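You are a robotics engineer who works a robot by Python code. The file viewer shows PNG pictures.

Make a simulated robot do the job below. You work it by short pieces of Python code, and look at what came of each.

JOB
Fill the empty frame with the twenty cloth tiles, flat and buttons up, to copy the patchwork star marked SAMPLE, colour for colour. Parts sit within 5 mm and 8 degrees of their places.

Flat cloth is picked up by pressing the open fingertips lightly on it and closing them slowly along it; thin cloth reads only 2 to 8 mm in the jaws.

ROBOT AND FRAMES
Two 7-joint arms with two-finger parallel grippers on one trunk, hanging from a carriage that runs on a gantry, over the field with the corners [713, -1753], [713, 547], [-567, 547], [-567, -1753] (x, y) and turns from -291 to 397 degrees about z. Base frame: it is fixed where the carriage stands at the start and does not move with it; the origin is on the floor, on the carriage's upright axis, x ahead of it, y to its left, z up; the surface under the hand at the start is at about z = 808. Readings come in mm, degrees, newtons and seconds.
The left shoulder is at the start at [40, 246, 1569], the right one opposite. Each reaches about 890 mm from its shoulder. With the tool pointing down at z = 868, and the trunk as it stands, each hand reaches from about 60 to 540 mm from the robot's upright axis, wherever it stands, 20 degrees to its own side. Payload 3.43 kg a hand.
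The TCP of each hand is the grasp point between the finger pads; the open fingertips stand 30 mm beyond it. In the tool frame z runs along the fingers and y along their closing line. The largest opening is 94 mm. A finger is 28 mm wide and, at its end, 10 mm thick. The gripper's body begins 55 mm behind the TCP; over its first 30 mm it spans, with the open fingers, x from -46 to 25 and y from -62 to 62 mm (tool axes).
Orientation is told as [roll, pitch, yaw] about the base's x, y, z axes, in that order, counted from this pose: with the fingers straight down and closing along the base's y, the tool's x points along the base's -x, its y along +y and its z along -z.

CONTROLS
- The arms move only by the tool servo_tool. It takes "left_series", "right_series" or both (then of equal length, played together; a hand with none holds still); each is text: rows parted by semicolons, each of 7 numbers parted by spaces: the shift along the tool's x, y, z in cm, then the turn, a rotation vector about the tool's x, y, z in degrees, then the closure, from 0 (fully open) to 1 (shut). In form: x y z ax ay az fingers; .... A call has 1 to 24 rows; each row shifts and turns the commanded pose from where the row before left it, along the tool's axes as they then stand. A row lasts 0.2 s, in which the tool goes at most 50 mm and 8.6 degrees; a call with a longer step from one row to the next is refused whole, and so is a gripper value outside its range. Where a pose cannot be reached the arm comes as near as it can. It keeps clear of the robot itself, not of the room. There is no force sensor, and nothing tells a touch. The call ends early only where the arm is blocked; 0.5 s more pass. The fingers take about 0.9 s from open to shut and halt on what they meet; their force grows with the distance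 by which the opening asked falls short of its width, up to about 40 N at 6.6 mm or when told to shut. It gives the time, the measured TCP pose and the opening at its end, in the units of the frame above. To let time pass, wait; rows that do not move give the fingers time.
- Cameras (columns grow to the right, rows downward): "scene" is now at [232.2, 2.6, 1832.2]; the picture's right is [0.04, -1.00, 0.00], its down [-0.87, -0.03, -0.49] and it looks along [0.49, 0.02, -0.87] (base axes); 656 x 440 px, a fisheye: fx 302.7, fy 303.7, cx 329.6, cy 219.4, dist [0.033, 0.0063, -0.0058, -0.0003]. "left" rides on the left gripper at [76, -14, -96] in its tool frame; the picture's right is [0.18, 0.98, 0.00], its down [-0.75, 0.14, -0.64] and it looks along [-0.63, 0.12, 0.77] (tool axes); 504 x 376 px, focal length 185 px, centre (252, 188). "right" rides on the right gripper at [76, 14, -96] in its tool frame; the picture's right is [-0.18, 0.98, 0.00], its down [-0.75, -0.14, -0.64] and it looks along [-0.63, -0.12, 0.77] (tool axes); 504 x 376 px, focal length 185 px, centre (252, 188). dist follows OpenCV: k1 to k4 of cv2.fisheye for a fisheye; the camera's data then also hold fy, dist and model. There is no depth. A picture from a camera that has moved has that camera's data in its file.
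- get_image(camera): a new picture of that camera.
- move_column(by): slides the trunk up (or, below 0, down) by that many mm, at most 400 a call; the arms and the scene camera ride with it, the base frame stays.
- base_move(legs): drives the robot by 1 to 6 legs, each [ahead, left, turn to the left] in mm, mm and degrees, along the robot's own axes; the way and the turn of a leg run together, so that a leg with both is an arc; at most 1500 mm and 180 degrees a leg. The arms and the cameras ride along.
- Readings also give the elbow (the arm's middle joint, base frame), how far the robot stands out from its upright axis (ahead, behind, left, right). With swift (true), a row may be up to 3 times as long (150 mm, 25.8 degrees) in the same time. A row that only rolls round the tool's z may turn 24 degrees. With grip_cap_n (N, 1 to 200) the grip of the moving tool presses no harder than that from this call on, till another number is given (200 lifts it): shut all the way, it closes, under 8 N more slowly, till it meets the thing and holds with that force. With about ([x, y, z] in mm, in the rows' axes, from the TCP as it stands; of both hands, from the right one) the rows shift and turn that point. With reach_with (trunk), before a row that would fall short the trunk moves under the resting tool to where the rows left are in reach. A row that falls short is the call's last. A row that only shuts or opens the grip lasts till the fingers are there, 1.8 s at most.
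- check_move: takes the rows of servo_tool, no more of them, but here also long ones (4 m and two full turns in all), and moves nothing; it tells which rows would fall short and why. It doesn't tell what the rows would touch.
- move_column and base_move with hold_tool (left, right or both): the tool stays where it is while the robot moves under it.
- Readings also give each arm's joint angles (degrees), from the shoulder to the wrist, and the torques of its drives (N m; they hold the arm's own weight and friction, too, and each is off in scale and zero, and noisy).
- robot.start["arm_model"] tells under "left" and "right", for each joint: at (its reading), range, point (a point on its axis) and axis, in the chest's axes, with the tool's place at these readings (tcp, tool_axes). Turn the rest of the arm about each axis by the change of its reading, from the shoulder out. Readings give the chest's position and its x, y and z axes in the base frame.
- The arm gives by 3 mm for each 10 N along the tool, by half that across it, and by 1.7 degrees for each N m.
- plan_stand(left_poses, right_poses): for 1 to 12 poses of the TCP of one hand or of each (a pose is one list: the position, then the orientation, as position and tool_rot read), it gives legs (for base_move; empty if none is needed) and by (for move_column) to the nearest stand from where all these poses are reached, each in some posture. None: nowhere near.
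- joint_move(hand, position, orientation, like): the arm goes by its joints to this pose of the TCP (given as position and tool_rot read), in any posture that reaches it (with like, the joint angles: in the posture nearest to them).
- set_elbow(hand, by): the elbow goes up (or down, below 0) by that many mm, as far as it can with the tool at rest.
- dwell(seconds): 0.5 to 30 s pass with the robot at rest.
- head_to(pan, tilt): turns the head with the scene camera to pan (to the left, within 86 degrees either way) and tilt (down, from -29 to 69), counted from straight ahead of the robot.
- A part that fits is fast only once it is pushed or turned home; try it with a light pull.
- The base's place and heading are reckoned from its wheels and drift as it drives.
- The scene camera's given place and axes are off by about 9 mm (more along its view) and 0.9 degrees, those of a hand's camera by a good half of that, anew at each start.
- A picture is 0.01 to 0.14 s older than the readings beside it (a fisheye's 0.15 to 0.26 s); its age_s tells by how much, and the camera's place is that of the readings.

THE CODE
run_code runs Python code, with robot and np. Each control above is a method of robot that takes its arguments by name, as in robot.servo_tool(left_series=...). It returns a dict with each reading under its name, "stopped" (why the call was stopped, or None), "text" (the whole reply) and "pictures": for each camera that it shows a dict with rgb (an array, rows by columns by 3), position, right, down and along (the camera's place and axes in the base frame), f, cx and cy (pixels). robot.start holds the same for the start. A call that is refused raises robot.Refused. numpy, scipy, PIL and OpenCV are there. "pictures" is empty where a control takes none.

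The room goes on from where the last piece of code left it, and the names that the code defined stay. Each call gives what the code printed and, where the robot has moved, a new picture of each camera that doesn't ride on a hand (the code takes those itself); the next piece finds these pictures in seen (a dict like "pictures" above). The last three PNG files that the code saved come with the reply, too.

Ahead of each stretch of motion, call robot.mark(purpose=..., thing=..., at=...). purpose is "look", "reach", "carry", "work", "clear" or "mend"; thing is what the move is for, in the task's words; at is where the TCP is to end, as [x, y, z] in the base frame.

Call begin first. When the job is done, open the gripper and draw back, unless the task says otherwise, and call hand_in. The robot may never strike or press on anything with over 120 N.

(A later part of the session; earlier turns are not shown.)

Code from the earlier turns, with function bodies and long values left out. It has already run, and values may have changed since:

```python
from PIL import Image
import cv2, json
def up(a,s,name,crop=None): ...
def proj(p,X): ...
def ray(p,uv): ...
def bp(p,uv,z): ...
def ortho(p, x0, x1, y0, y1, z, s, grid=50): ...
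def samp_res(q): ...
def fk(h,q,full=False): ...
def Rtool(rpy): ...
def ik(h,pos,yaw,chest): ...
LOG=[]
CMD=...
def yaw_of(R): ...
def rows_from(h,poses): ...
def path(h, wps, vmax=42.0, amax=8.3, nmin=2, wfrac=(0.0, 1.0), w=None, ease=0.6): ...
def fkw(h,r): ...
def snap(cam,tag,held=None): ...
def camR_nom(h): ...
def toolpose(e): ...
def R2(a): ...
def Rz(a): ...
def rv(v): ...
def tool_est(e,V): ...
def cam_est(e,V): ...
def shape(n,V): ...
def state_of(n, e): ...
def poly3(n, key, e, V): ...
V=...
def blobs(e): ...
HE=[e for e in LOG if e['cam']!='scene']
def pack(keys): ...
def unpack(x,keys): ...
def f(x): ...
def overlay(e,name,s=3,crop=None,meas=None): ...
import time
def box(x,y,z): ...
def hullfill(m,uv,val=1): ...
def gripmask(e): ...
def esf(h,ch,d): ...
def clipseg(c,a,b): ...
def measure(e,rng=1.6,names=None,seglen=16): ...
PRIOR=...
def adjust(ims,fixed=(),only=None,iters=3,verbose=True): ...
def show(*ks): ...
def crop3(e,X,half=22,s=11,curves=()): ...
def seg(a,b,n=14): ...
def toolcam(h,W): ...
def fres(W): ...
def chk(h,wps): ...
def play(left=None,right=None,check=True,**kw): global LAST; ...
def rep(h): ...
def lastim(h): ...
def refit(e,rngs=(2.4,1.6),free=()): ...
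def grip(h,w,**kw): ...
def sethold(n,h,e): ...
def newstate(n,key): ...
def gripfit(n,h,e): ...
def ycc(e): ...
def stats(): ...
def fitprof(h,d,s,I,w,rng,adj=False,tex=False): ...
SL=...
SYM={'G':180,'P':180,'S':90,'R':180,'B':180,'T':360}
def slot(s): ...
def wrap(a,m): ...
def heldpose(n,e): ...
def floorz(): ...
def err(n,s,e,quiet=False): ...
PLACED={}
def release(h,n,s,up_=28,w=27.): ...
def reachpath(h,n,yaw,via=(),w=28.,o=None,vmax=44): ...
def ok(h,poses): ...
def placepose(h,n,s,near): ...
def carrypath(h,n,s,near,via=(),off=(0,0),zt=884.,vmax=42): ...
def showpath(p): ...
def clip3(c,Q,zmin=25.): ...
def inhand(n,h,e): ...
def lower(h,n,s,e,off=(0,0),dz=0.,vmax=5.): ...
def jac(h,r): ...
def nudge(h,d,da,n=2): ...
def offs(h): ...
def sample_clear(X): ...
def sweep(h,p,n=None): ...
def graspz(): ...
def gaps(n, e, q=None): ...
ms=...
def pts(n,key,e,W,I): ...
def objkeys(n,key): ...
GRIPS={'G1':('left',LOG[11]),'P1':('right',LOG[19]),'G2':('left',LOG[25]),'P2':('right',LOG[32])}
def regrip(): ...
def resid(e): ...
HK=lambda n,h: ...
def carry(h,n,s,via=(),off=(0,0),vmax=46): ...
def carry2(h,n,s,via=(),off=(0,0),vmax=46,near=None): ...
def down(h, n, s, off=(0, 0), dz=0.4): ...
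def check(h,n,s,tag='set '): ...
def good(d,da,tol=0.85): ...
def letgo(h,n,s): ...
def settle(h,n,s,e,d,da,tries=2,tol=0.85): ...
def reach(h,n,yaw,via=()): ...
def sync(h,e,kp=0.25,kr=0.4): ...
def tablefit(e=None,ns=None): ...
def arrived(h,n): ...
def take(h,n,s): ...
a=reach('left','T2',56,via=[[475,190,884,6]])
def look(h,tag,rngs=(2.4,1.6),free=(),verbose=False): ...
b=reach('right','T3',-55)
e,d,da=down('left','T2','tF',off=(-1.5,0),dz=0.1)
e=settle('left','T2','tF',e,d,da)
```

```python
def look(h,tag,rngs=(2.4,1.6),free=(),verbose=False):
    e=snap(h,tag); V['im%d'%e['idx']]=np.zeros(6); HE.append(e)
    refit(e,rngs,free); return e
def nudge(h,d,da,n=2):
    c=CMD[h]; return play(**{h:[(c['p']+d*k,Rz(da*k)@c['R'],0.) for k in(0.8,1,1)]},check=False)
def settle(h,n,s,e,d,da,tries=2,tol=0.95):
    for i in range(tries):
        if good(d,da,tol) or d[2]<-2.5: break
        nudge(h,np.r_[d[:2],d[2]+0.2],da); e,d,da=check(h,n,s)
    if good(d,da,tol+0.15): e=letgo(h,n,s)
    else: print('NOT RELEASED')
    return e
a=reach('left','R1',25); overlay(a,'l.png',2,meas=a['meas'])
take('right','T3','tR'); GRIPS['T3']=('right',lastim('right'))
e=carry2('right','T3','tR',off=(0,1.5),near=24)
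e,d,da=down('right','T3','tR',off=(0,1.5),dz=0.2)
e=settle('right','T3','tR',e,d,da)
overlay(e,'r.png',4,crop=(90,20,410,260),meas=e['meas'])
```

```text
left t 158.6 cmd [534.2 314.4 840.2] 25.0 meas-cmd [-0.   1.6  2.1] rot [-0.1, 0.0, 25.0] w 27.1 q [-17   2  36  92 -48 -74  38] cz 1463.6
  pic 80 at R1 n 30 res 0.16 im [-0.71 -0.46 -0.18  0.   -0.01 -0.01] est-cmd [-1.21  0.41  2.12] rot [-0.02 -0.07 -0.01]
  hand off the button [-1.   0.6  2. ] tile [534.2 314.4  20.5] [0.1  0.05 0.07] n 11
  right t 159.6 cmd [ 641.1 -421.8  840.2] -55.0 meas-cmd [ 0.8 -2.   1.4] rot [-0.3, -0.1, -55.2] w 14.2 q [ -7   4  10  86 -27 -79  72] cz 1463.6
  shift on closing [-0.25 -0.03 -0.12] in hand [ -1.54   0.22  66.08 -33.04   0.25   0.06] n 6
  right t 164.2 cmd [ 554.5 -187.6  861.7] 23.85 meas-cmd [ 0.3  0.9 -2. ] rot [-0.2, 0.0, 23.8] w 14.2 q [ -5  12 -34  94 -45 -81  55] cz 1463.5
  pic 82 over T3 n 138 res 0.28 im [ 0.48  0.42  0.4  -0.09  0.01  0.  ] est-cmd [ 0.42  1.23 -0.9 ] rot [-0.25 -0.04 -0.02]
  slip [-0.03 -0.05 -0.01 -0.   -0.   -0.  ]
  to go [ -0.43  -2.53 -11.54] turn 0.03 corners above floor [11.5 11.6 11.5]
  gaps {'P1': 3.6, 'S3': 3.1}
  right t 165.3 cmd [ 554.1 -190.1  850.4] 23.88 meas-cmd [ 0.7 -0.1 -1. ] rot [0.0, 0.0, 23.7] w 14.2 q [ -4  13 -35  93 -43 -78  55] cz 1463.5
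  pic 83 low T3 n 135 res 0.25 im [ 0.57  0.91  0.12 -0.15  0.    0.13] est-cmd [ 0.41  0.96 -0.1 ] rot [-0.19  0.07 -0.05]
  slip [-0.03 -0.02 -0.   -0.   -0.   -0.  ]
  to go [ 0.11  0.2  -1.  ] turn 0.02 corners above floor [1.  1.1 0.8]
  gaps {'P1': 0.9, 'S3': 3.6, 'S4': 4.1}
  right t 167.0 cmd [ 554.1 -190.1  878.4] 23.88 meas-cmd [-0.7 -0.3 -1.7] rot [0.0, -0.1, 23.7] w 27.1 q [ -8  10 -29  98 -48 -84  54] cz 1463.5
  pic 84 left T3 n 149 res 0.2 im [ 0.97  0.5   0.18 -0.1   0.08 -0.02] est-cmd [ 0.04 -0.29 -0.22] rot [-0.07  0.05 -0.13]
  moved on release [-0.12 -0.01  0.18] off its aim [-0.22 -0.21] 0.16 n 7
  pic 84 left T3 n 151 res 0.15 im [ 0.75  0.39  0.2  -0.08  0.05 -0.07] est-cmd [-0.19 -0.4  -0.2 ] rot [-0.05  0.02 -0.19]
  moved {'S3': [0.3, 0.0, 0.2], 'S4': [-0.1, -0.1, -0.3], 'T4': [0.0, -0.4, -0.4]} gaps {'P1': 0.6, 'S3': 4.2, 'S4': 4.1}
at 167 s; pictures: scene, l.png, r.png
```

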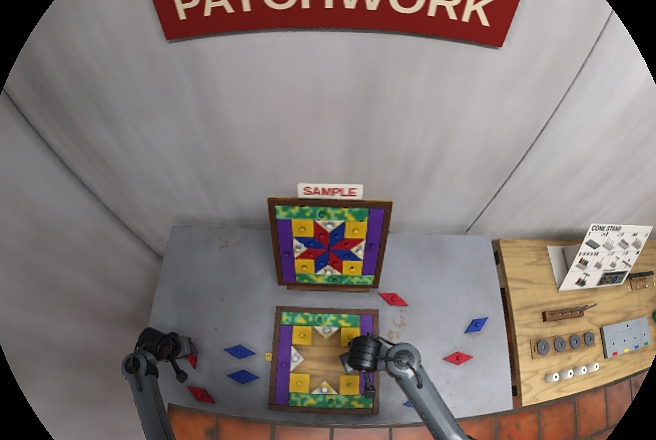

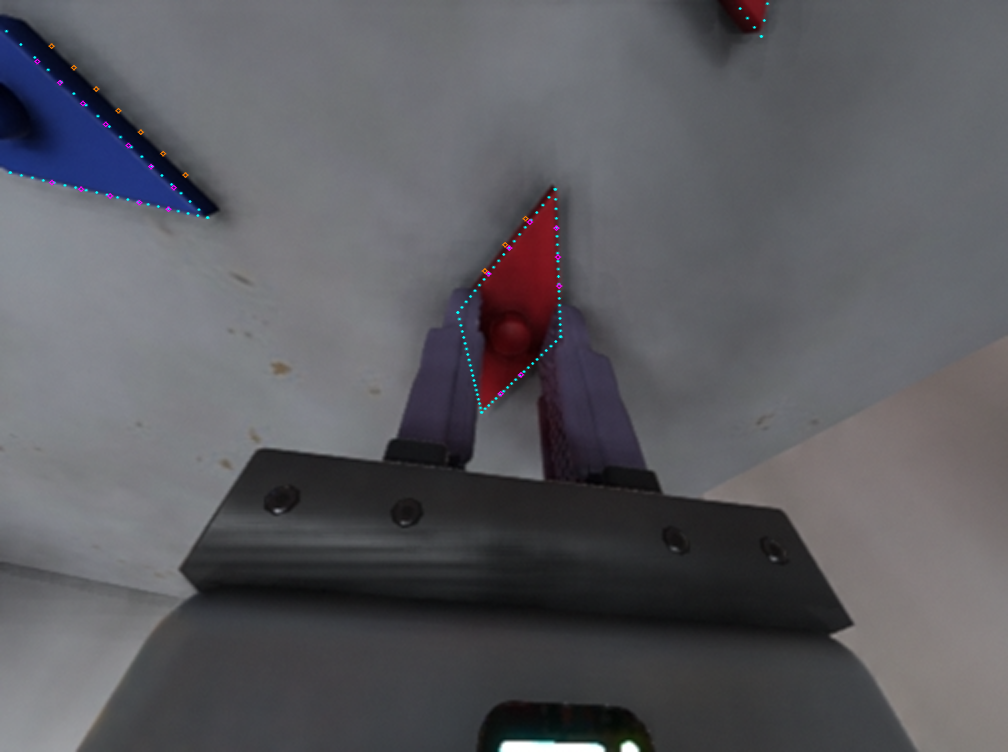

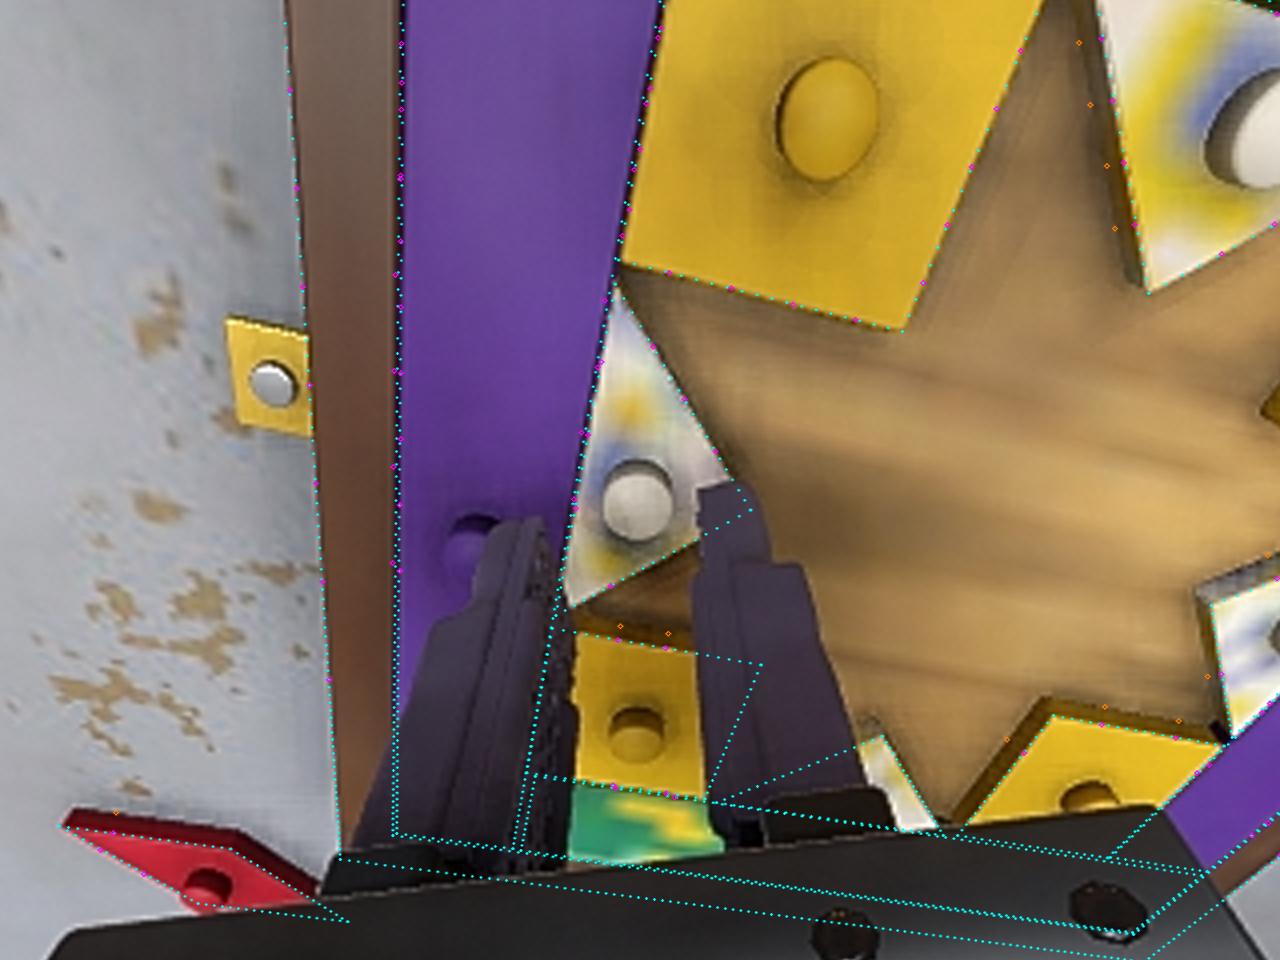

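```python
for k in PLACED: PRIOR.pop(k+'@f',None)
adjust(HE,iters=2); regrip(); show('frame','fsz','he_left','he_right')
for k,s in PLACED.items():
    t=slot(s); print(k,s,(V[k+'@f'][:2]-t[:2]).round(2),round(wrap(V[k+'@f'][2]-t[2],SYM[k[0]]),2))
for k in range(8):
    t=slot('d%d'%k); print(k,gaps('R1',e,shape('R1',V)@R2(t[2]).T+t[:2]))
b=reach('right','B3',-35); overlay(b,'r.png',2,meas=b['meas'])
```

```text
n 8391 median |res| px 0.161 last step 0.131
frame [ 553.1  -102.96   -0.07] +- [0.12 0.12 0.02]
fsz [279.59 314.35] +- [0.13 0.14]
he_left [ 1.2  -2.75  3.38  0.44 -0.24  0.02  0.27] +- [0.16 0.12 0.12 0.02 0.02 0.03 0.11]
he_right [-1.04  3.08  4.31 -0.1  -0.37  0.29  0.82] +- [0.14 0.11 0.12 0.02 0.02 0.03 0.1 ]
G1 gF [0.03 0.26] 0.03
P1 pR [ 0.01 -0.11] -0.06
G2 gN [-0.34  0.37] -0.02
P2 pL [0.48 0.3 ] 0.09
S2 sFL [-0.8   0.67] 0.08
S3 sFR [-0.39 -0.68] 0.12
S1 sNL [-0.7   0.48] -0.25
S4 sNR [-0.62 -0.64] 0.1
T1 tL [-0.65  0.58] -0.0
T4 tN [-0.08 -1.31] 0.04
T2 tF [ 0.48 -0.23] 0.51
T3 tR [-0.51 -0.14] 0.12
0 {'G1': 2.4, 'S2': 3.2, 'T2': 2.3}
1 {'P2': 2.8, 'S2': 1.7, 'T1': 2.9}
2 {'P2': 2.7, 'S1': 3.1, 'T1': 2.0}
3 {'G2': 2.7, 'S1': 2.9, 'T4': 3.0}
4 {'G2': 2.7, 'S4': 3.1, 'T4': 1.2}
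5 {'P1': 2.4, 'S4': 3.1, 'T3': 1.8}
6 {'P1': 2.5, 'S3': 2.1, 'T3': 2.5}
7 {'G1': 2.5, 'S3': 3.2, 'T2': 2.1}
  right t 170.5 cmd [ 651.6 -587.   840.1] -35.0 meas-cmd [ 0.3 -1.   0.3] rot [0.1, 0.1, -35.0] w 27.1 q [  2  15  27  69 -45 -73  50] cz 1464.1
  pic 85 at B3 n 12 res 0.06 im [-0.    0.    0.15  0.   -0.    0.  ] est-cmd [ 0.03 -0.23  0.51] rot [0.1  0.02 0.01]
  hand off the button [-0.3 -0.5  0.4] tile [ 651.6 -587.   -63.2] [0.07 0.09 0.07] n 12
at 171 s; pictures: scene, r.png
```

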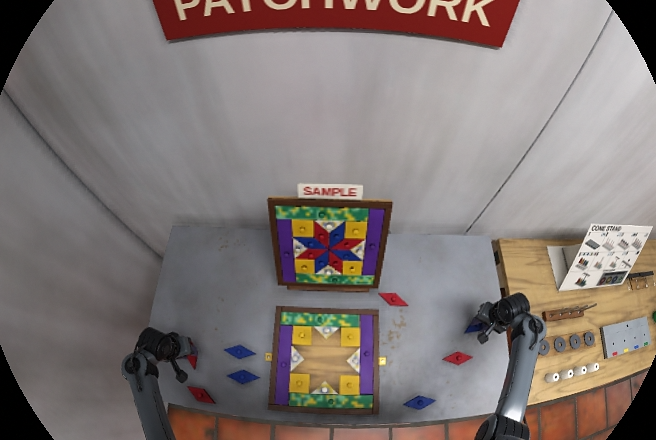

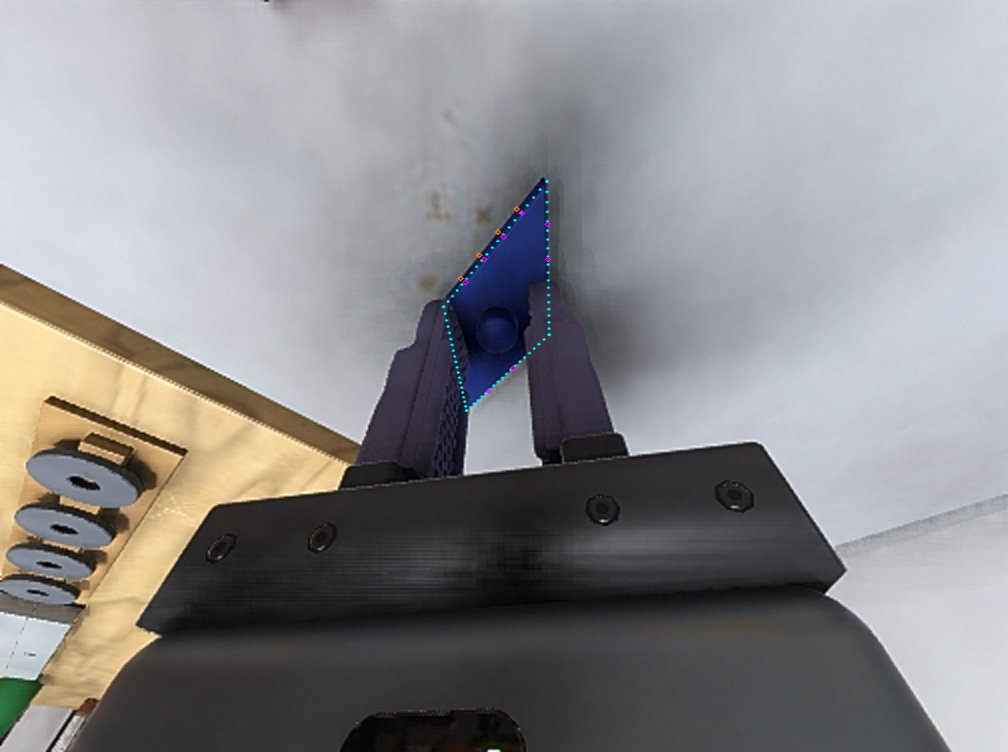

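```python
for k in range(8):
    a_=22.5+45*k; rr=58*np.cos(np.radians(22.5))+1.5; SL['d%d'%k]=(rr*np.cos(np.radians(a_))-0.2,rr*np.sin(np.radians(a_)),a_)
def entry(n,s):
    t=slot(s); q=shape(n,V)@R2(t[2]).T+t[:2]; best=None
    for ox in np.arange(-2,2.1,.5):
        for oy in np.arange(-2,2.1,.5):
            g=gaps(n,LOG[-1],q+[ox,oy]); m=min(list(g.values())+[3.2]); sc=m-0.2*np.hypot(ox,oy)
            if best is None or sc>best[0]: best=(sc,(ox,oy),g)
    print('  at aim',gaps(n,LOG[-1],q),'entry',best[1:]); return best[1]
def diamond(h,n,s,via=()):
    off=entry(n,s); take(h,n,s); GRIPS[n]=(h,lastim(h))
    e=carry2(h,n,s,via=via,off=off); d,da=err(n,s,e,True)
    assert np.abs(V[HK(n,h)]-PRIOR[HK(n,h)][0]).max()<0.8
    e,d,da=down(h,n,s,off=off,dz=0.1)
    return settle(h,n,s,e,d,da,tol=0.85)
e=diamond('left','R1','d0')
overlay(e,'l.png',4,crop=(90,20,410,260),meas=e['meas'])
```

```text
at aim {'G1': 2.1, 'S2': 3.0, 'T2': 2.3} entry ((np.float64(-1.0), np.float64(0.0)), {'G1': 3.1, 'S2': 3.0, 'T2': 3.0})
  left t 171.7 cmd [534.2 314.4 840.2] 25.0 meas-cmd [-0.2  1.3  2.1] rot [0.0, 0.0, 24.9] w 14.0 q [-17   2  36  92 -48 -74  38] cz 1464.0
  shift on closing [-0.08  0.42  0.18] in hand [  1.04  -0.13  -4.31 -33.99   0.05   0.04] n 12
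  left t 175.9 cmd [601.8 -82.3 862.6] 26.75 meas-cmd [-1.  -0.6  0. ] rot [-0.1, 0.1, 26.7] w 13.9 q [ -2   4 -35  88 -21 -83  83] cz 1463.8
  pic 87 over R1 n 195 res 0.15 im [ 0.6   0.06 -0.66  0.04  0.   -0.  ] est-cmd [-0.82 -0.6  -0.12] rot [-0.03  0.05 -0.  ]
  slip [-0.05  0.03 -0.16 -0.   -0.    0.01]
  to go [  1.91   0.6  -12.29] turn 0.17 corners above floor [12.2 12.3 12.4 12.3]
  gaps {'G1': 4.0, 'S2': 3.6, 'T2': 3.0}
  left t 177.0 cmd [603.7 -81.7 850.4] 26.91 meas-cmd [-2.6  0.8  0.1] rot [-0.1, 0.1, 26.7] w 13.9 q [ -1   5 -36  85 -20 -81  83] cz 1463.8
  pic 88 low R1 n 186 res 0.18 im [ 0.11  0.45 -0.14  0.05 -0.05 -0.04] est-cmd [-1.98  0.48  0.39] rot [-0.    0.01 -0.23]
  slip [-0.06  0.08 -0.01  0.   -0.01 -0.02]
  to go [ 1.16 -1.13 -0.61] turn 0.08 corners above floor [0.6 0.6 0.6 0.6]
  gaps {'G1': 3.3, 'S2': 1.8, 'T2': 3.8}
  left t 177.8 cmd [604.9 -82.8 850. ] 26.99 meas-cmd [-0.4  0.1 -0.2] rot [0.0, 0.1, 27.2] w 13.9 q [ -1   4 -36  85 -20 -81  83] cz 1463.8
  pic 89 set R1 n 188 res 0.18 im [-1.07  0.12  0.63  0.06 -0.01 -0.01] est-cmd [-1.79  0.26  0.02] rot [0.05 0.08 0.17]
  slip [-0.07  0.1   0.03  0.   -0.01 -0.02]
  to go [-0.12  0.16  0.17] turn -0.44 corners above floor [-0.2 -0.1 -0.1 -0.2]
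  gaps {'G1': 2.2, 'S2': 2.9, 'T2': 2.4}
  left t 179.4 cmd [604.9 -82.8 878. ] 26.99 meas-cmd [-0.8 -0.6 -1. ] rot [-0.1, 0.1, 27.2] w 26.9 q [ -3   4 -34  90 -20 -86  82] cz 1463.8
  pic 90 left R1 n 204 res 0.12 im [-0.17 -0.25 -0.11  0.03 -0.02  0.02] est-cmd [-0.95 -0.75 -0.99] rot [-0.11  0.02  0.21]
  moved on release [0.71 0.85 0.38] off its aim [0.83 0.69] 0.82 n 8
  pic 90 left R1 n 203 res 0.12 im [-0.19 -0.28 -0.09  0.04 -0.02  0.02] est-cmd [-0.97 -0.78 -0.97] rot [-0.1   0.01  0.22]
  moved {'T2': [-0.1, -0.1, -0.3]} gaps {'G1': 1.8, 'S2': 1.6, 'T2': 2.4}
at 179 s; pictures: scene, l.png
```

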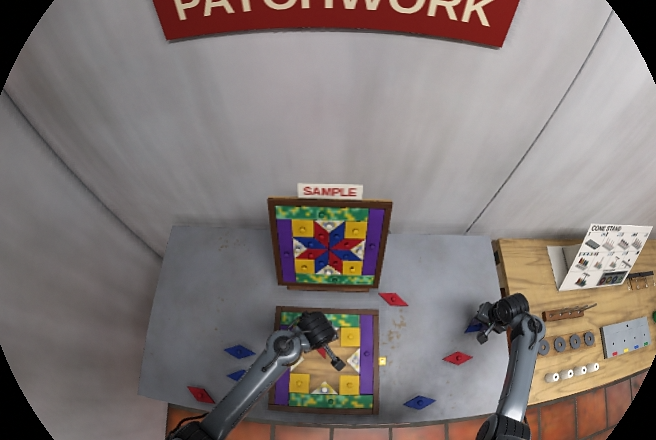

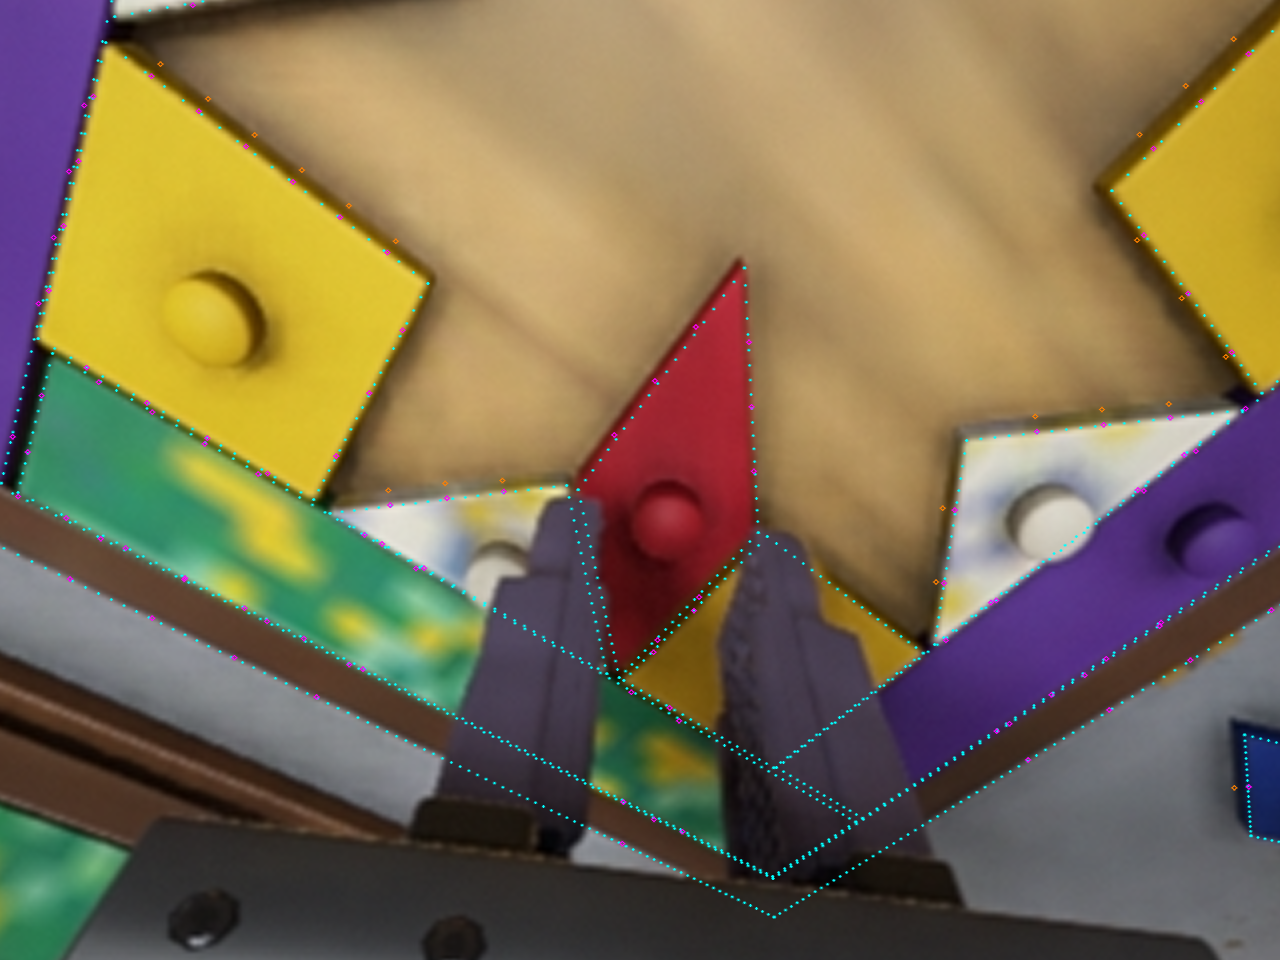

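```python
def framefit(n0=84):
    ims=[x for x in HE if x['idx']>=n0 and any('@f' in m['key'] for m in x['meas'])]
    ks=[k+'@f' for k in PLACED if k[0] in 'RB']
    adjust(ims,only=lambda k:k in ks or k.startswith('im'),iters=2,verbose=False)
    print('  diamonds off aim',{k:np.r_[V[k+'@f'][:2]-slot(s)[:2],wrap(V[k+'@f'][2]-slot(s)[2],180)].round(1).tolist() for k,s in PLACED.items() if k[0] in 'RB'})
def letgo(h,n,s):
    e=release(h,n,s); sync(h,e); PRIOR[n+'@f']=(PRIOR[n+'@f'][0],[.5,.5,.4]); framefit(); print('  gaps',gaps(n,e)); return e
def diamond(h,n,s,via=(),go=True):
    off=entry(n,s); take(h,n,s); GRIPS[n]=(h,lastim(h))
    e=carry2(h,n,s,via=via,off=off); framefit(); off=entry(n,s); d,da=err(n,s,e); print('  gaps',gaps(n,e))
    assert np.abs(V[HK(n,h)]-PRIOR[HK(n,h)][0]).max()<0.8
    if not go: return e
    e,d,da=down(h,n,s,off=off,dz=0.1)
    return settle(h,n,s,e,d,da,tol=0.85)
a=reach('left','B1',10); overlay(a,'l.png',2,meas=a['meas'])
e=diamond('right','B3','d7')
overlay(e,'r.png',4,crop=(90,20,410,260),meas=e['meas'])
```

```text
left t 181.9 cmd [559.1 157.3 840.1] 10.0 meas-cmd [-3.   0.8  3. ] rot [0.3, -0.1, 10.1] w 27.7 q [-20  10   3  98 -42 -74  52] cz 1463.9
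  pic 91 at B1 n 92 res 0.26 im [ 1.46  0.45 -0.64 -0.01  0.15 -0.02] est-cmd [-1.45  1.01  1.88] rot [0.25 0.16 0.09]
  hand off the button [-1.4  1.2  1.8] tile [559.1 157.3  89.5] [0.03 0.08 0.05] n 7
  at aim {'G1': 2.3, 'S3': 2.9, 'T2': 2.0, 'R1': 2.6} entry ((np.float64(-1.0), np.float64(0.0)), {'G1': 3.3, 'S3': 2.9, 'T2': 2.7, 'R1': 2.6})
  right t 183.1 cmd [ 651.6 -587.   840.1] -35.0 meas-cmd [ 0.4 -0.2  0.5] rot [-0.1, 0.1, -35.0] w 14.1 q [  2  15  27  69 -45 -73  50] cz 1463.9
  shift on closing [-0.   -0.19 -0.45] in hand [  0.99  -0.03 -28.74 -32.37   0.09  -0.07] n 13
  right t 188.0 cmd [ 601.8 -124.2  860.9] 6.17 meas-cmd [-0.6  1.5  1.8] rot [0.2, -0.2, 6.3] w 14.1 q [  3   4 -38  83 -37 -81  68] cz 1463.7
  pic 93 over B3 n 190 res 0.17 im [ 0.78  0.33 -1.16 -0.05 -0.08  0.01] est-cmd [-0.16  1.01 -0.2 ] rot [ 0.18 -0.25  0.12]
  slip [ 0.17 -0.09  0.34  0.01  0.    0.  ]
  to go [  0.8   -1.09 -12.23] turn -0.46 corners above floor [12.4 12.4 12.1 12.1]
  gaps {'G1': 3.0, 'S3': 4.0, 'T2': 1.7, 'R1': 2.0}
  diamonds off aim {'R1': [1.1, 1.0, 0.8]}
  at aim {'G1': 2.3, 'S3': 2.9, 'T2': 2.0, 'R1': 2.9} entry ((np.float64(-1.5), np.float64(0.0)), {'G1': 3.8, 'S3': 2.9, 'T2': 3.1, 'R1': 2.9})
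  to go [  0.8   -1.09 -12.24] turn -0.46 corners above floor [12.4 12.4 12.1 12.1]
  gaps {'G1': 3.0, 'S3': 4.0, 'T2': 1.7, 'R1': 2.3}
  right t 189.3 cmd [ 602.6 -125.3  848.8] 5.71 meas-cmd [0.3 0.1 1. ] rot [0.2, -0.2, 5.7] w 14.1 q [  4   5 -40  81 -35 -79  68] cz 1463.7
  pic 94 low B3 n 174 res 0.18 im [ 0.44  0.07 -0.23 -0.03 -0.1   0.02] est-cmd [0.03 0.03 0.27] rot [ 0.21 -0.27  0.1 ]
  slip [ 0.16 -0.35  0.41  0.   -0.    0.  ]
  to go [-0.23  1.25 -0.56] turn -0.05 corners above floor [0.7 0.7 0.4 0.4]
  gaps {'G1': 2.1, 'S3': 1.7, 'T2': 2.8, 'R1': 4.3}
  right t 190.1 cmd [ 602.4 -124.   848.4] 5.66 meas-cmd [-1.7 -0.2  0.6] rot [0.2, -0.2, 5.7] w 14.1 q [  4   5 -40  81 -35 -79  68] cz 1463.7
  pic 95 set B3 n 173 res 0.18 im [ 0.78  0.44 -0.07 -0.04 -0.06  0.01] est-cmd [-0.6  -0.22  0.31] rot [ 0.19 -0.25  0.14]
  slip [ 0.14 -0.37  0.35  0.   -0.    0.  ]
  to go [ 0.66  0.28 -0.23] turn 0.03 corners above floor [0.4 0.4 0.1 0.1]
  gaps {'G1': 3.0, 'S3': 2.6, 'T2': 2.7, 'R1': 3.2}
  right t 191.7 cmd [ 602.4 -124.   876.4] 5.66 meas-cmd [-1.6 -0.2  0.5] rot [0.2, -0.2, 5.7] w 27.2 q [  2   3 -36  86 -38 -84  67] cz 1463.6
  pic 96 left B3 n 189 res 0.2 im [ 0.88  0.08  0.02 -0.01 -0.11 -0.  ] est-cmd [-0.81 -0.25  0.83] rot [ 0.27 -0.28  0.16]
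  moved on release [1.68 0.38 0.93] off its aim [1.03 0.1 ] 0.9 n 8
  diamonds off aim {'R1': [1.2, 1.1, 0.8], 'B3': [0.5, 0.0, 0.5]}
  gaps {'G1': 1.6, 'S3': 3.0, 'T2': 1.5, 'R1': 3.5}
at 192 s; pictures: scene, l.png, r.png
```

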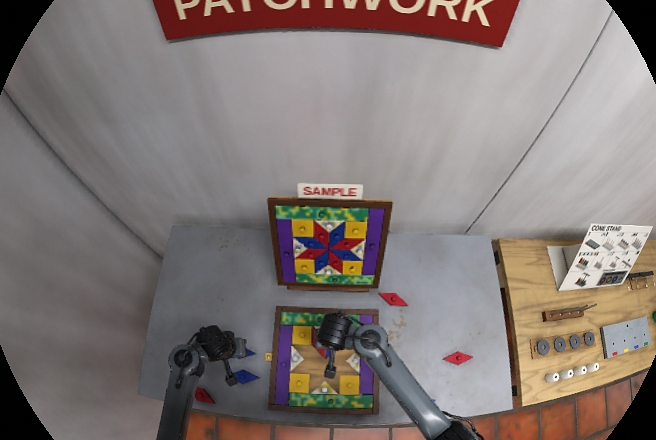

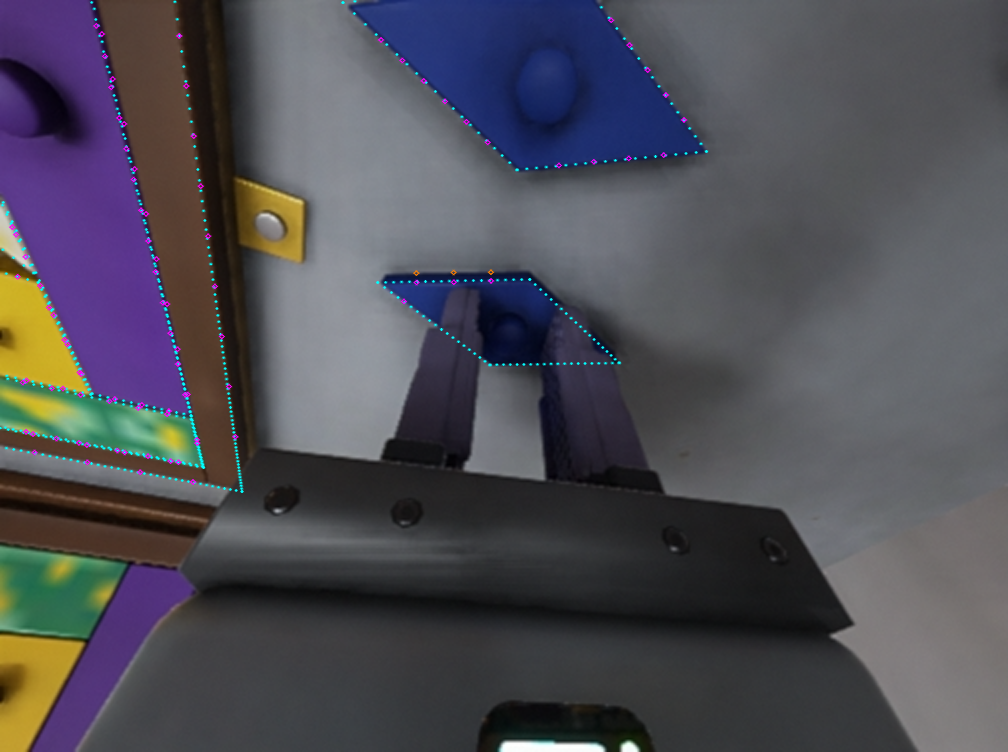

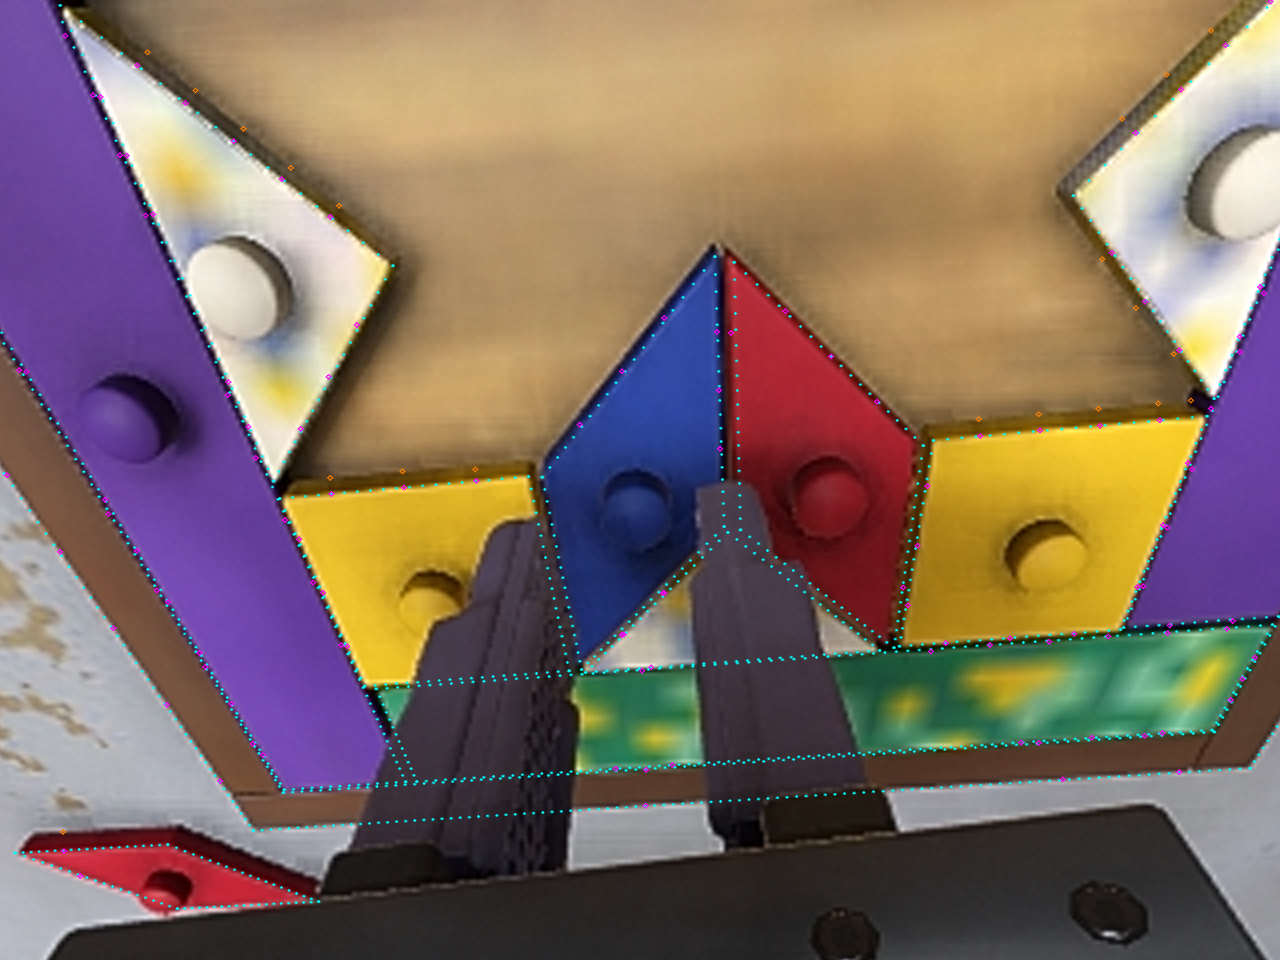

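```python
def zoom(e,names,crop,s,name,plain=True):
    c=cam_est(e,V); im=cv2.resize(np.ascontiguousarray(e['pic']['rgb'][crop[1]:crop[3],crop[0]:crop[2]]),None,fx=s,fy=s,interpolation=cv2.INTER_CUBIC)
    im=np.clip(255*(im/255.)**0.75,0,255).astype(np.uint8)
    T=lambda u:tuple(np.round(((u-crop[:2]+.5)*s-.5)).astype(int).tolist())
    for n in names:
        top,bot=poly3(n,state_of(n,e),e,V)
        for Q,col in((top,(0,255,255)),(bot,(0,255,0))):
            for a,b in zip(Q,np.roll(Q,-1,0)):
                for u in proj(c,np.linspace(a,b,14)): cv2.circle(im,T(u),1 if Q is bot else 2,col,-1)
    for m in e['meas']:
        if m['n'] in names: cv2.circle(im,T(m['uv']),5,(255,255,255) if m['which']==0 else (255,128,0),1)
    Image.fromarray(im).save(name)
zoom(LOG[96],['R1','B3'],np.array([210,70,340,195]),9,'a.png'); resid(LOG[96]); resid(LOG[90]); resid(LOG[93])
zoom(LOG[90],['R1'],np.array([200,70,320,195]),9,'b.png')
```

```text
96 G1.0.0af 0.30(7); G1.2.0a 0.27(5); G1.3.0a -0.17(2); P1.0.0af 0.65(10); P1.2.0a 0.23(14); P2.0.0af 0.69(8); P2.0.0f -0.46(1); P2.0.1f 0.58(1); P2.1.0a -0.26(2); P2.2.0a 0.17(9); S2.0.0a 0.14(3); S2.1.0f 0.01(4); S2.1.1f -0.05(4); S2.2.0af 0.39(3); S2.3.0a -0.02(3); S3.1.0f 0.02(3); S3.1.1f -0.08(3); S3.2.0a 0.30(3); S4.3.0f 0.64(4); T1.0.0f -0.08(3); T1.0.1f -0.08(3); T1.1.0a 0.23(5); T1.2.0f -0.28(5); T1.2.1f -0.21(5); T2.0.0af -0.19(2); T2.1.0a 0.24(1); T3.0.0f 0.07(5); T3.0.1f 0.10(5); T3.1.0a -0.02(5); T3.2.0f 0.50(3); R1.0.0a -0.03(1); R1.1.0f 0.11(3); R1.2.0af -0.85(1); R3.1.0f 0.51(1); R3.1.1f -0.13(1); R3.2.0 -0.22(1); B3.0.0a -0.78(2); B3.1.0a 0.15(3); B3.2.0f -0.50(3); Fi.0.0af 0.08(10); Fi.2.0af 0.32(8); Fi.3.0af -0.23(3); Fo.0.0 -0.01(7); Fo.2.0 0.16(11); Fo.3.0 0.10(3)
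90 G1.0.0af 0.40(8); G1.1.0a 0.07(2); G1.2.0a -0.11(8); G2.2.0af 0.06(3); P1.0.0af 0.52(6); P1.2.0a 0.09(7); P1.3.0a -0.01(3); P2.0.0af 0.39(12); P2.2.0a -0.01(10); S1.0.0a -0.04(6); S1.1.0a 0.41(3); S1.2.0f -0.04(5); S1.2.1f 0.01(5); S1.3.0f 0.09(3); S1.3.1f 0.66(3); S2.2.0af 0.29(2); S2.3.0a -0.05(1); S3.0.0f 0.15(3); S3.1.0f -0.05(6); S3.1.1f -0.01(6); S3.2.0a 0.10(4); S3.3.0a 0.00(4); T1.0.0f -0.06(2); T1.0.1f 0.56(2); T1.1.0a 0.06(3); T1.2.0f -0.10(3); T1.2.1f 0.15(3); T2.0.0f -0.24(3); T2.0.1f -0.13(3); T2.1.0a 0.05(2); T3.1.0a -0.10(1); T3.2.0f -0.15(4); R1.0.0a -0.16(2); R1.1.0 0.06(3); R1.2.0f -1.06(3); R3.0.0f 0.02(1); R3.0.1f 0.02(1); B1.0.0 0.35(1); B1.1.0f 0.03(2); B1.1.1f 0.44(2); B1.2.0f 0.32(1); B1.2.1f 0.17(1); B1.3.0 0.45(1); B2.1.0f -0.02(2); B2.1.1f 0.18(2); B2.2.0f 0.37(2); B2.2.1f 0.16(2); B2.3.0 0.18(2); Fi.0.0af 0.04(4); Fi.2.0af 0.07(7); Fi.3.0af 0.20(8); Fo.0.0 -0.02(8); Fo.2.0 -0.01(3); Fo.3.0 0.12(9)
93 G1.0.0af 0.30(7); G1.2.0a 0.09(5); G1.3.0a -0.26(2); P1.0.0af 0.47(11); P1.2.0a 0.03(15); P2.0.0af 0.52(8); P2.0.0f -0.48(1); P2.0.1f 0.53(1); P2.1.0a -0.27(2); P2.2.0a 0.06(9); S2.0.0a 0.12(3); S2.1.0f -0.13(4); S2.1.1f -0.23(4); S2.2.0af 0.41(3); S2.3.0a -0.00(3); S3.1.0f -0.13(4); S3.1.1f -0.23(4); S3.2.0a 0.20(3); S4.3.0f -0.08(2); S4.3.1f -0.20(2); T1.0.0f -0.07(3); T1.0.1f 0.41(3); T1.1.0a 0.22(5); T1.2.0f -0.39(6); T1.2.1f -0.02(6); T2.2.0af 0.49(1); T3.0.0f 0.00(5); T3.0.1f 0.05(5); T3.1.0a -0.07(5); T3.2.0f 0.13(3); R1.0.0a -0.13(1); R1.1.0f 0.12(3); R3.1.0f 0.10(1); R3.1.1f -0.09(1); R3.2.0 -0.46(1); B3.1.0 -0.26(3); B3.2.0f 0.74(4); B3.2.1f 0.23(4); Fi.0.0af 0.11(10); Fi.2.0af 0.34(7); Fi.3.0af -0.10(3); Fo.0.0 0.01(6); Fo.2.0 0.09(9); Fo.3.0 0.17(2)
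at 192 s; pictures: a.png, b.png
```

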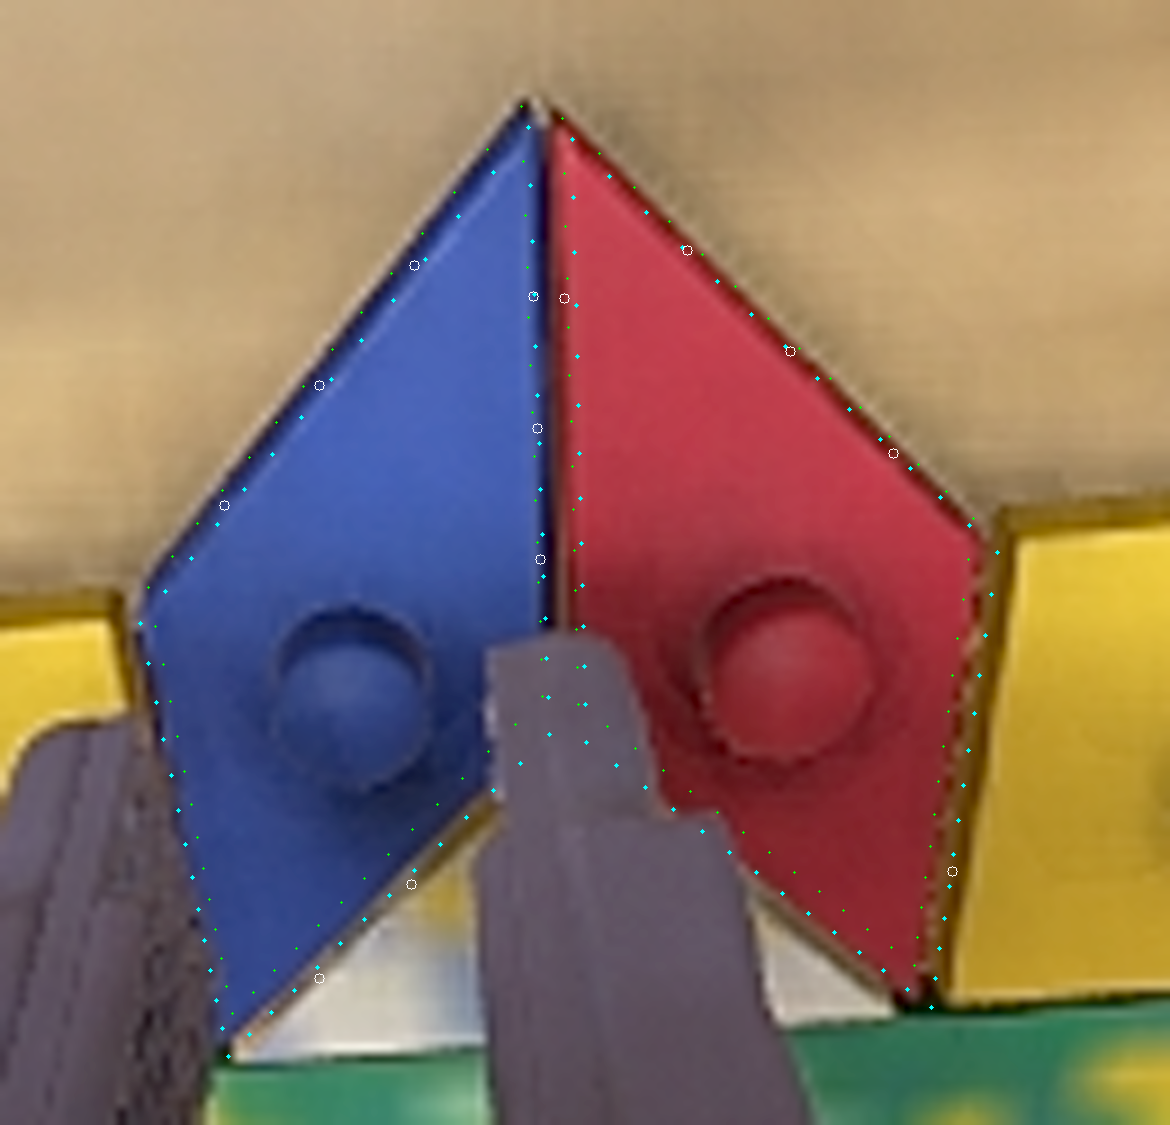

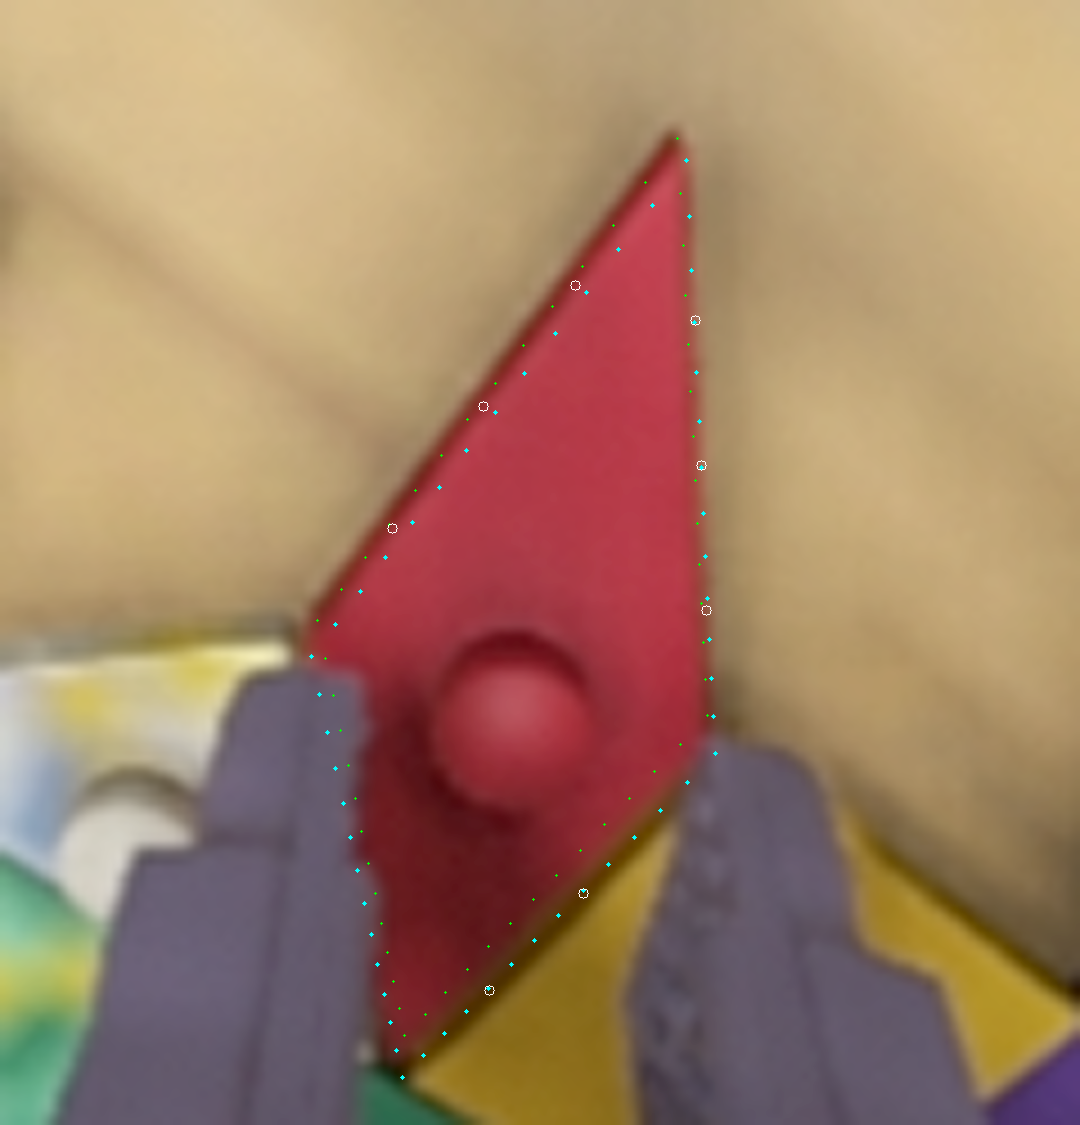

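```python
def seamdist(X,nrm,polys):
    best=1e9
    for Q in polys:
        A=Q[:,:2]; B=np.roll(A,-1,0); E=B-A; den=nrm[0]*E[:,1]-nrm[1]*E[:,0]; D=A-X[:2]
        okk=np.abs(den)>0.9*np.linalg.norm(E,axis=1)
        if not okk.any(): continue
        t=(D[okk,0]*E[okk,1]-D[okk,1]*E[okk,0])/den[okk]; u=(D[okk,0]*nrm[1]-D[okk,1]*nrm[0])/den[okk]
        g=t[(u>0)&(u<1)&(t>-1.5)]
        if len(g): best=min(best,g.min())
    return best
def fitseam(h,d,s,I,w,rng,tex):
    def cost(O,W):
        tot=0; D=d[None]-O[:,None]
        for ch,cols,wt in((0,[0],1.),(1,[1,2],2.)):
            A=esf(h,ch,D); Dn=np.clip(D,None,0)/4; B=esf(h,ch,D-W[:,None]); Dp=np.clip(D-W[:,None],0,None)/4
            Bm=[1-A,B,(1-A)*s,B*s,B*Dp,(1-A)*Dn,(1-A)*Dn*s,B*Dp*s,(1-A)*s*s,B*s*s,A-B]; reg=[1e-6,1e-6,1e-3,1e-3,.3,.1 if tex else .8,.01,.01,.003,.003,1e-6]
            M=np.stack(Bm,-1); H=M.transpose(0,2,1)@M+np.diag(reg)
            v=np.zeros(len(Bm)); v[0]=v[1]=0.12; v[-1]=-1; H=H+np.outer(v,v)*0.4
            y=I[:,cols]; g=M.transpose(0,2,1)@y; x=np.linalg.solve(H,g); tot=tot+wt*((y*y).sum()-(g*x).sum((1,2)))
        return tot
    O=np.arange(-rng,rng+.01,0.4); Ws=np.arange(max(0.5,w-1.2),max(w,0.8)+1.61,0.4); oo,ww=np.meshgrid(O,Ws); C=cost(oo.ravel(),ww.ravel()); j=C.argmin(); o,wq=oo.ravel()[j],ww.ravel()[j]
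    if abs(o)>rng-0.2: return None
    oo,ww=np.meshgrid(o+np.arange(-.3,.31,.1),np.clip(wq+np.arange(-.3,.31,.15),.4,None)); C=cost(oo.ravel(),ww.ravel()).reshape(oo.shape).min(0); k=C.argmin()
    cv=(C[0]+C[-1]-2*C[3])/0.09
    if cv<=0: return None
    q=np.sqrt(max(C[k],1)/len(d)*2/cv)*2.
    if q>0.5: return None
    return oo[0,k],None,q
ms2=ms.replace("""                    if adj and not ADJ: continue
""","""                    wg=None
                    if adj:
                        gmm=seamdist(Xm,nrm,[objs[k][1] for k in objs if k!=n and (k=='Fi' or '@f' in objs[k][0])])
                        if gmm>5.: continue
                        wg=max(gmm,0.3)*pxmm
""").replace("if adj: hi=2.6+rng+1","if adj: hi=wg+2.6+rng").replace("(d>(0 if adj else w)+1.5)","(d>(wg if adj else w)+1.5)").replace("res=fitprof(h,d,s,I,w,rng,adj,n[0] in 'GT' or adj)","res=fitseam(h,d,s,I,wg,rng,n[0] in 'GT') if adj else fitprof(h,d,s,I,w,rng,False,n[0] in 'GT')")
assert ms2.count('wg')>=5; exec(ms2)
for n in('R1','B3'): V[n+'@f']=PRIOR[n+'@f'][0].copy()
for x in HE:
    if x['idx']>=84: x['meas']=measure(x,1.6)
framefit()
for x in HE:
    if x['idx']>=84: x['meas']=measure(x,1.6)
framefit()
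zoom(LOG[96],['R1','B3','S2','S3','T2'],np.array([210,70,340,195]),9,'a.png'); resid(LOG[96]); resid(LOG[90])
```

```text
diamonds off aim {'R1': [0.3, -0.3, 0.3], 'B3': [-0.4, -0.2, -0.1]}
  diamonds off aim {'R1': [0.2, -0.3, 0.3], 'B3': [-0.4, -0.2, -0.1]}
96 G1.0.0af 0.31(7); G1.2.0a 0.03(5); G1.3.0a -0.09(2); P1.0.0af 0.61(9); P1.2.0a 0.19(14); P2.0.0af 0.15(8); P2.1.0a 0.15(2); P2.2.0a 0.07(9); S2.0.0a 0.13(3); S2.1.0f 0.14(4); S2.1.1f -0.05(4); S2.2.0af 0.49(3); S2.3.0a -0.25(3); S3.1.0f 0.04(3); S3.1.1f -0.09(3); S3.2.0a 0.27(3); S4.3.0f 0.67(4); T1.0.0f -0.11(3); T1.0.1f -0.18(3); T1.1.0a 0.07(5); T1.2.0f -0.08(5); T1.2.1f -0.03(5); T2.0.0af 0.03(2); T2.1.0a 0.03(1); T3.0.0f 0.00(5); T3.0.1f 0.04(5); T3.1.0a 0.03(5); T3.2.0f 0.46(3); R1.1.0f 0.02(3); R1.2.0af 0.18(3); R3.1.0f 0.39(1); R3.1.1f -0.26(1); R3.2.0 -0.22(1); B3.0.0a -0.08(2); B3.1.0a 0.01(3); B3.2.0f 0.26(3); Fi.0.0af 0.29(10); Fi.2.0af 0.31(8); Fi.3.0af 1.07(2); Fo.0.0 -0.04(7); Fo.2.0 0.13(11); Fo.3.0 0.02(3)
90 G1.0.0af 0.64(7); G1.1.0a 0.12(2); G1.2.0a -0.12(8); G2.2.0af 0.28(2); P1.0.0af 0.55(2); P1.2.0a 0.05(7); P1.3.0a -0.06(3); P2.0.0af 0.59(9); P2.2.0a 0.06(10); S1.0.0a -0.12(6); S1.1.0a 0.29(3); S1.2.0f -0.07(5); S1.2.1f -0.14(5); S1.3.0f 0.08(3); S1.3.1f 0.66(3); S2.2.0af 0.39(2); S2.3.0a -0.26(1); S3.0.0f 0.19(3); S3.1.0f -0.05(6); S3.1.1f 0.12(6); S3.2.0a 0.11(4); S3.3.0a -0.06(4); T1.0.0f -0.13(2); T1.0.1f 0.58(2); T1.1.0a -0.06(3); T1.2.0f -0.11(3); T1.2.1f -0.04(3); T2.0.0f -0.29(3); T2.0.1f -0.03(3); T2.1.0a -0.03(2); T3.1.0a -0.23(1); T3.2.0f -0.12(4); R1.0.0a -0.79(2); R1.1.0 0.06(3); R1.2.0f 0.08(3); R3.0.0f -0.08(1); R3.0.1f -0.09(1); B1.0.0 0.40(1); B1.1.0f -0.02(2); B1.1.1f 0.39(2); B1.2.0f 0.29(1); B1.2.1f 0.14(1); B1.3.0 0.49(1); B2.1.0f -0.02(2); B2.1.1f 0.18(2); B2.2.0f 0.30(2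); B2.2.1f 0.17(2); B2.3.0 0.20(2); Fi.0.0af 0.50(4); Fi.2.0af -0.20(7); Fi.3.0af -0.13(7); Fo.0.0 0.01(8); Fo.2.0 -0.02(3); Fo.3.0 0.19(9)
at 192 s; pictures: a.png
```

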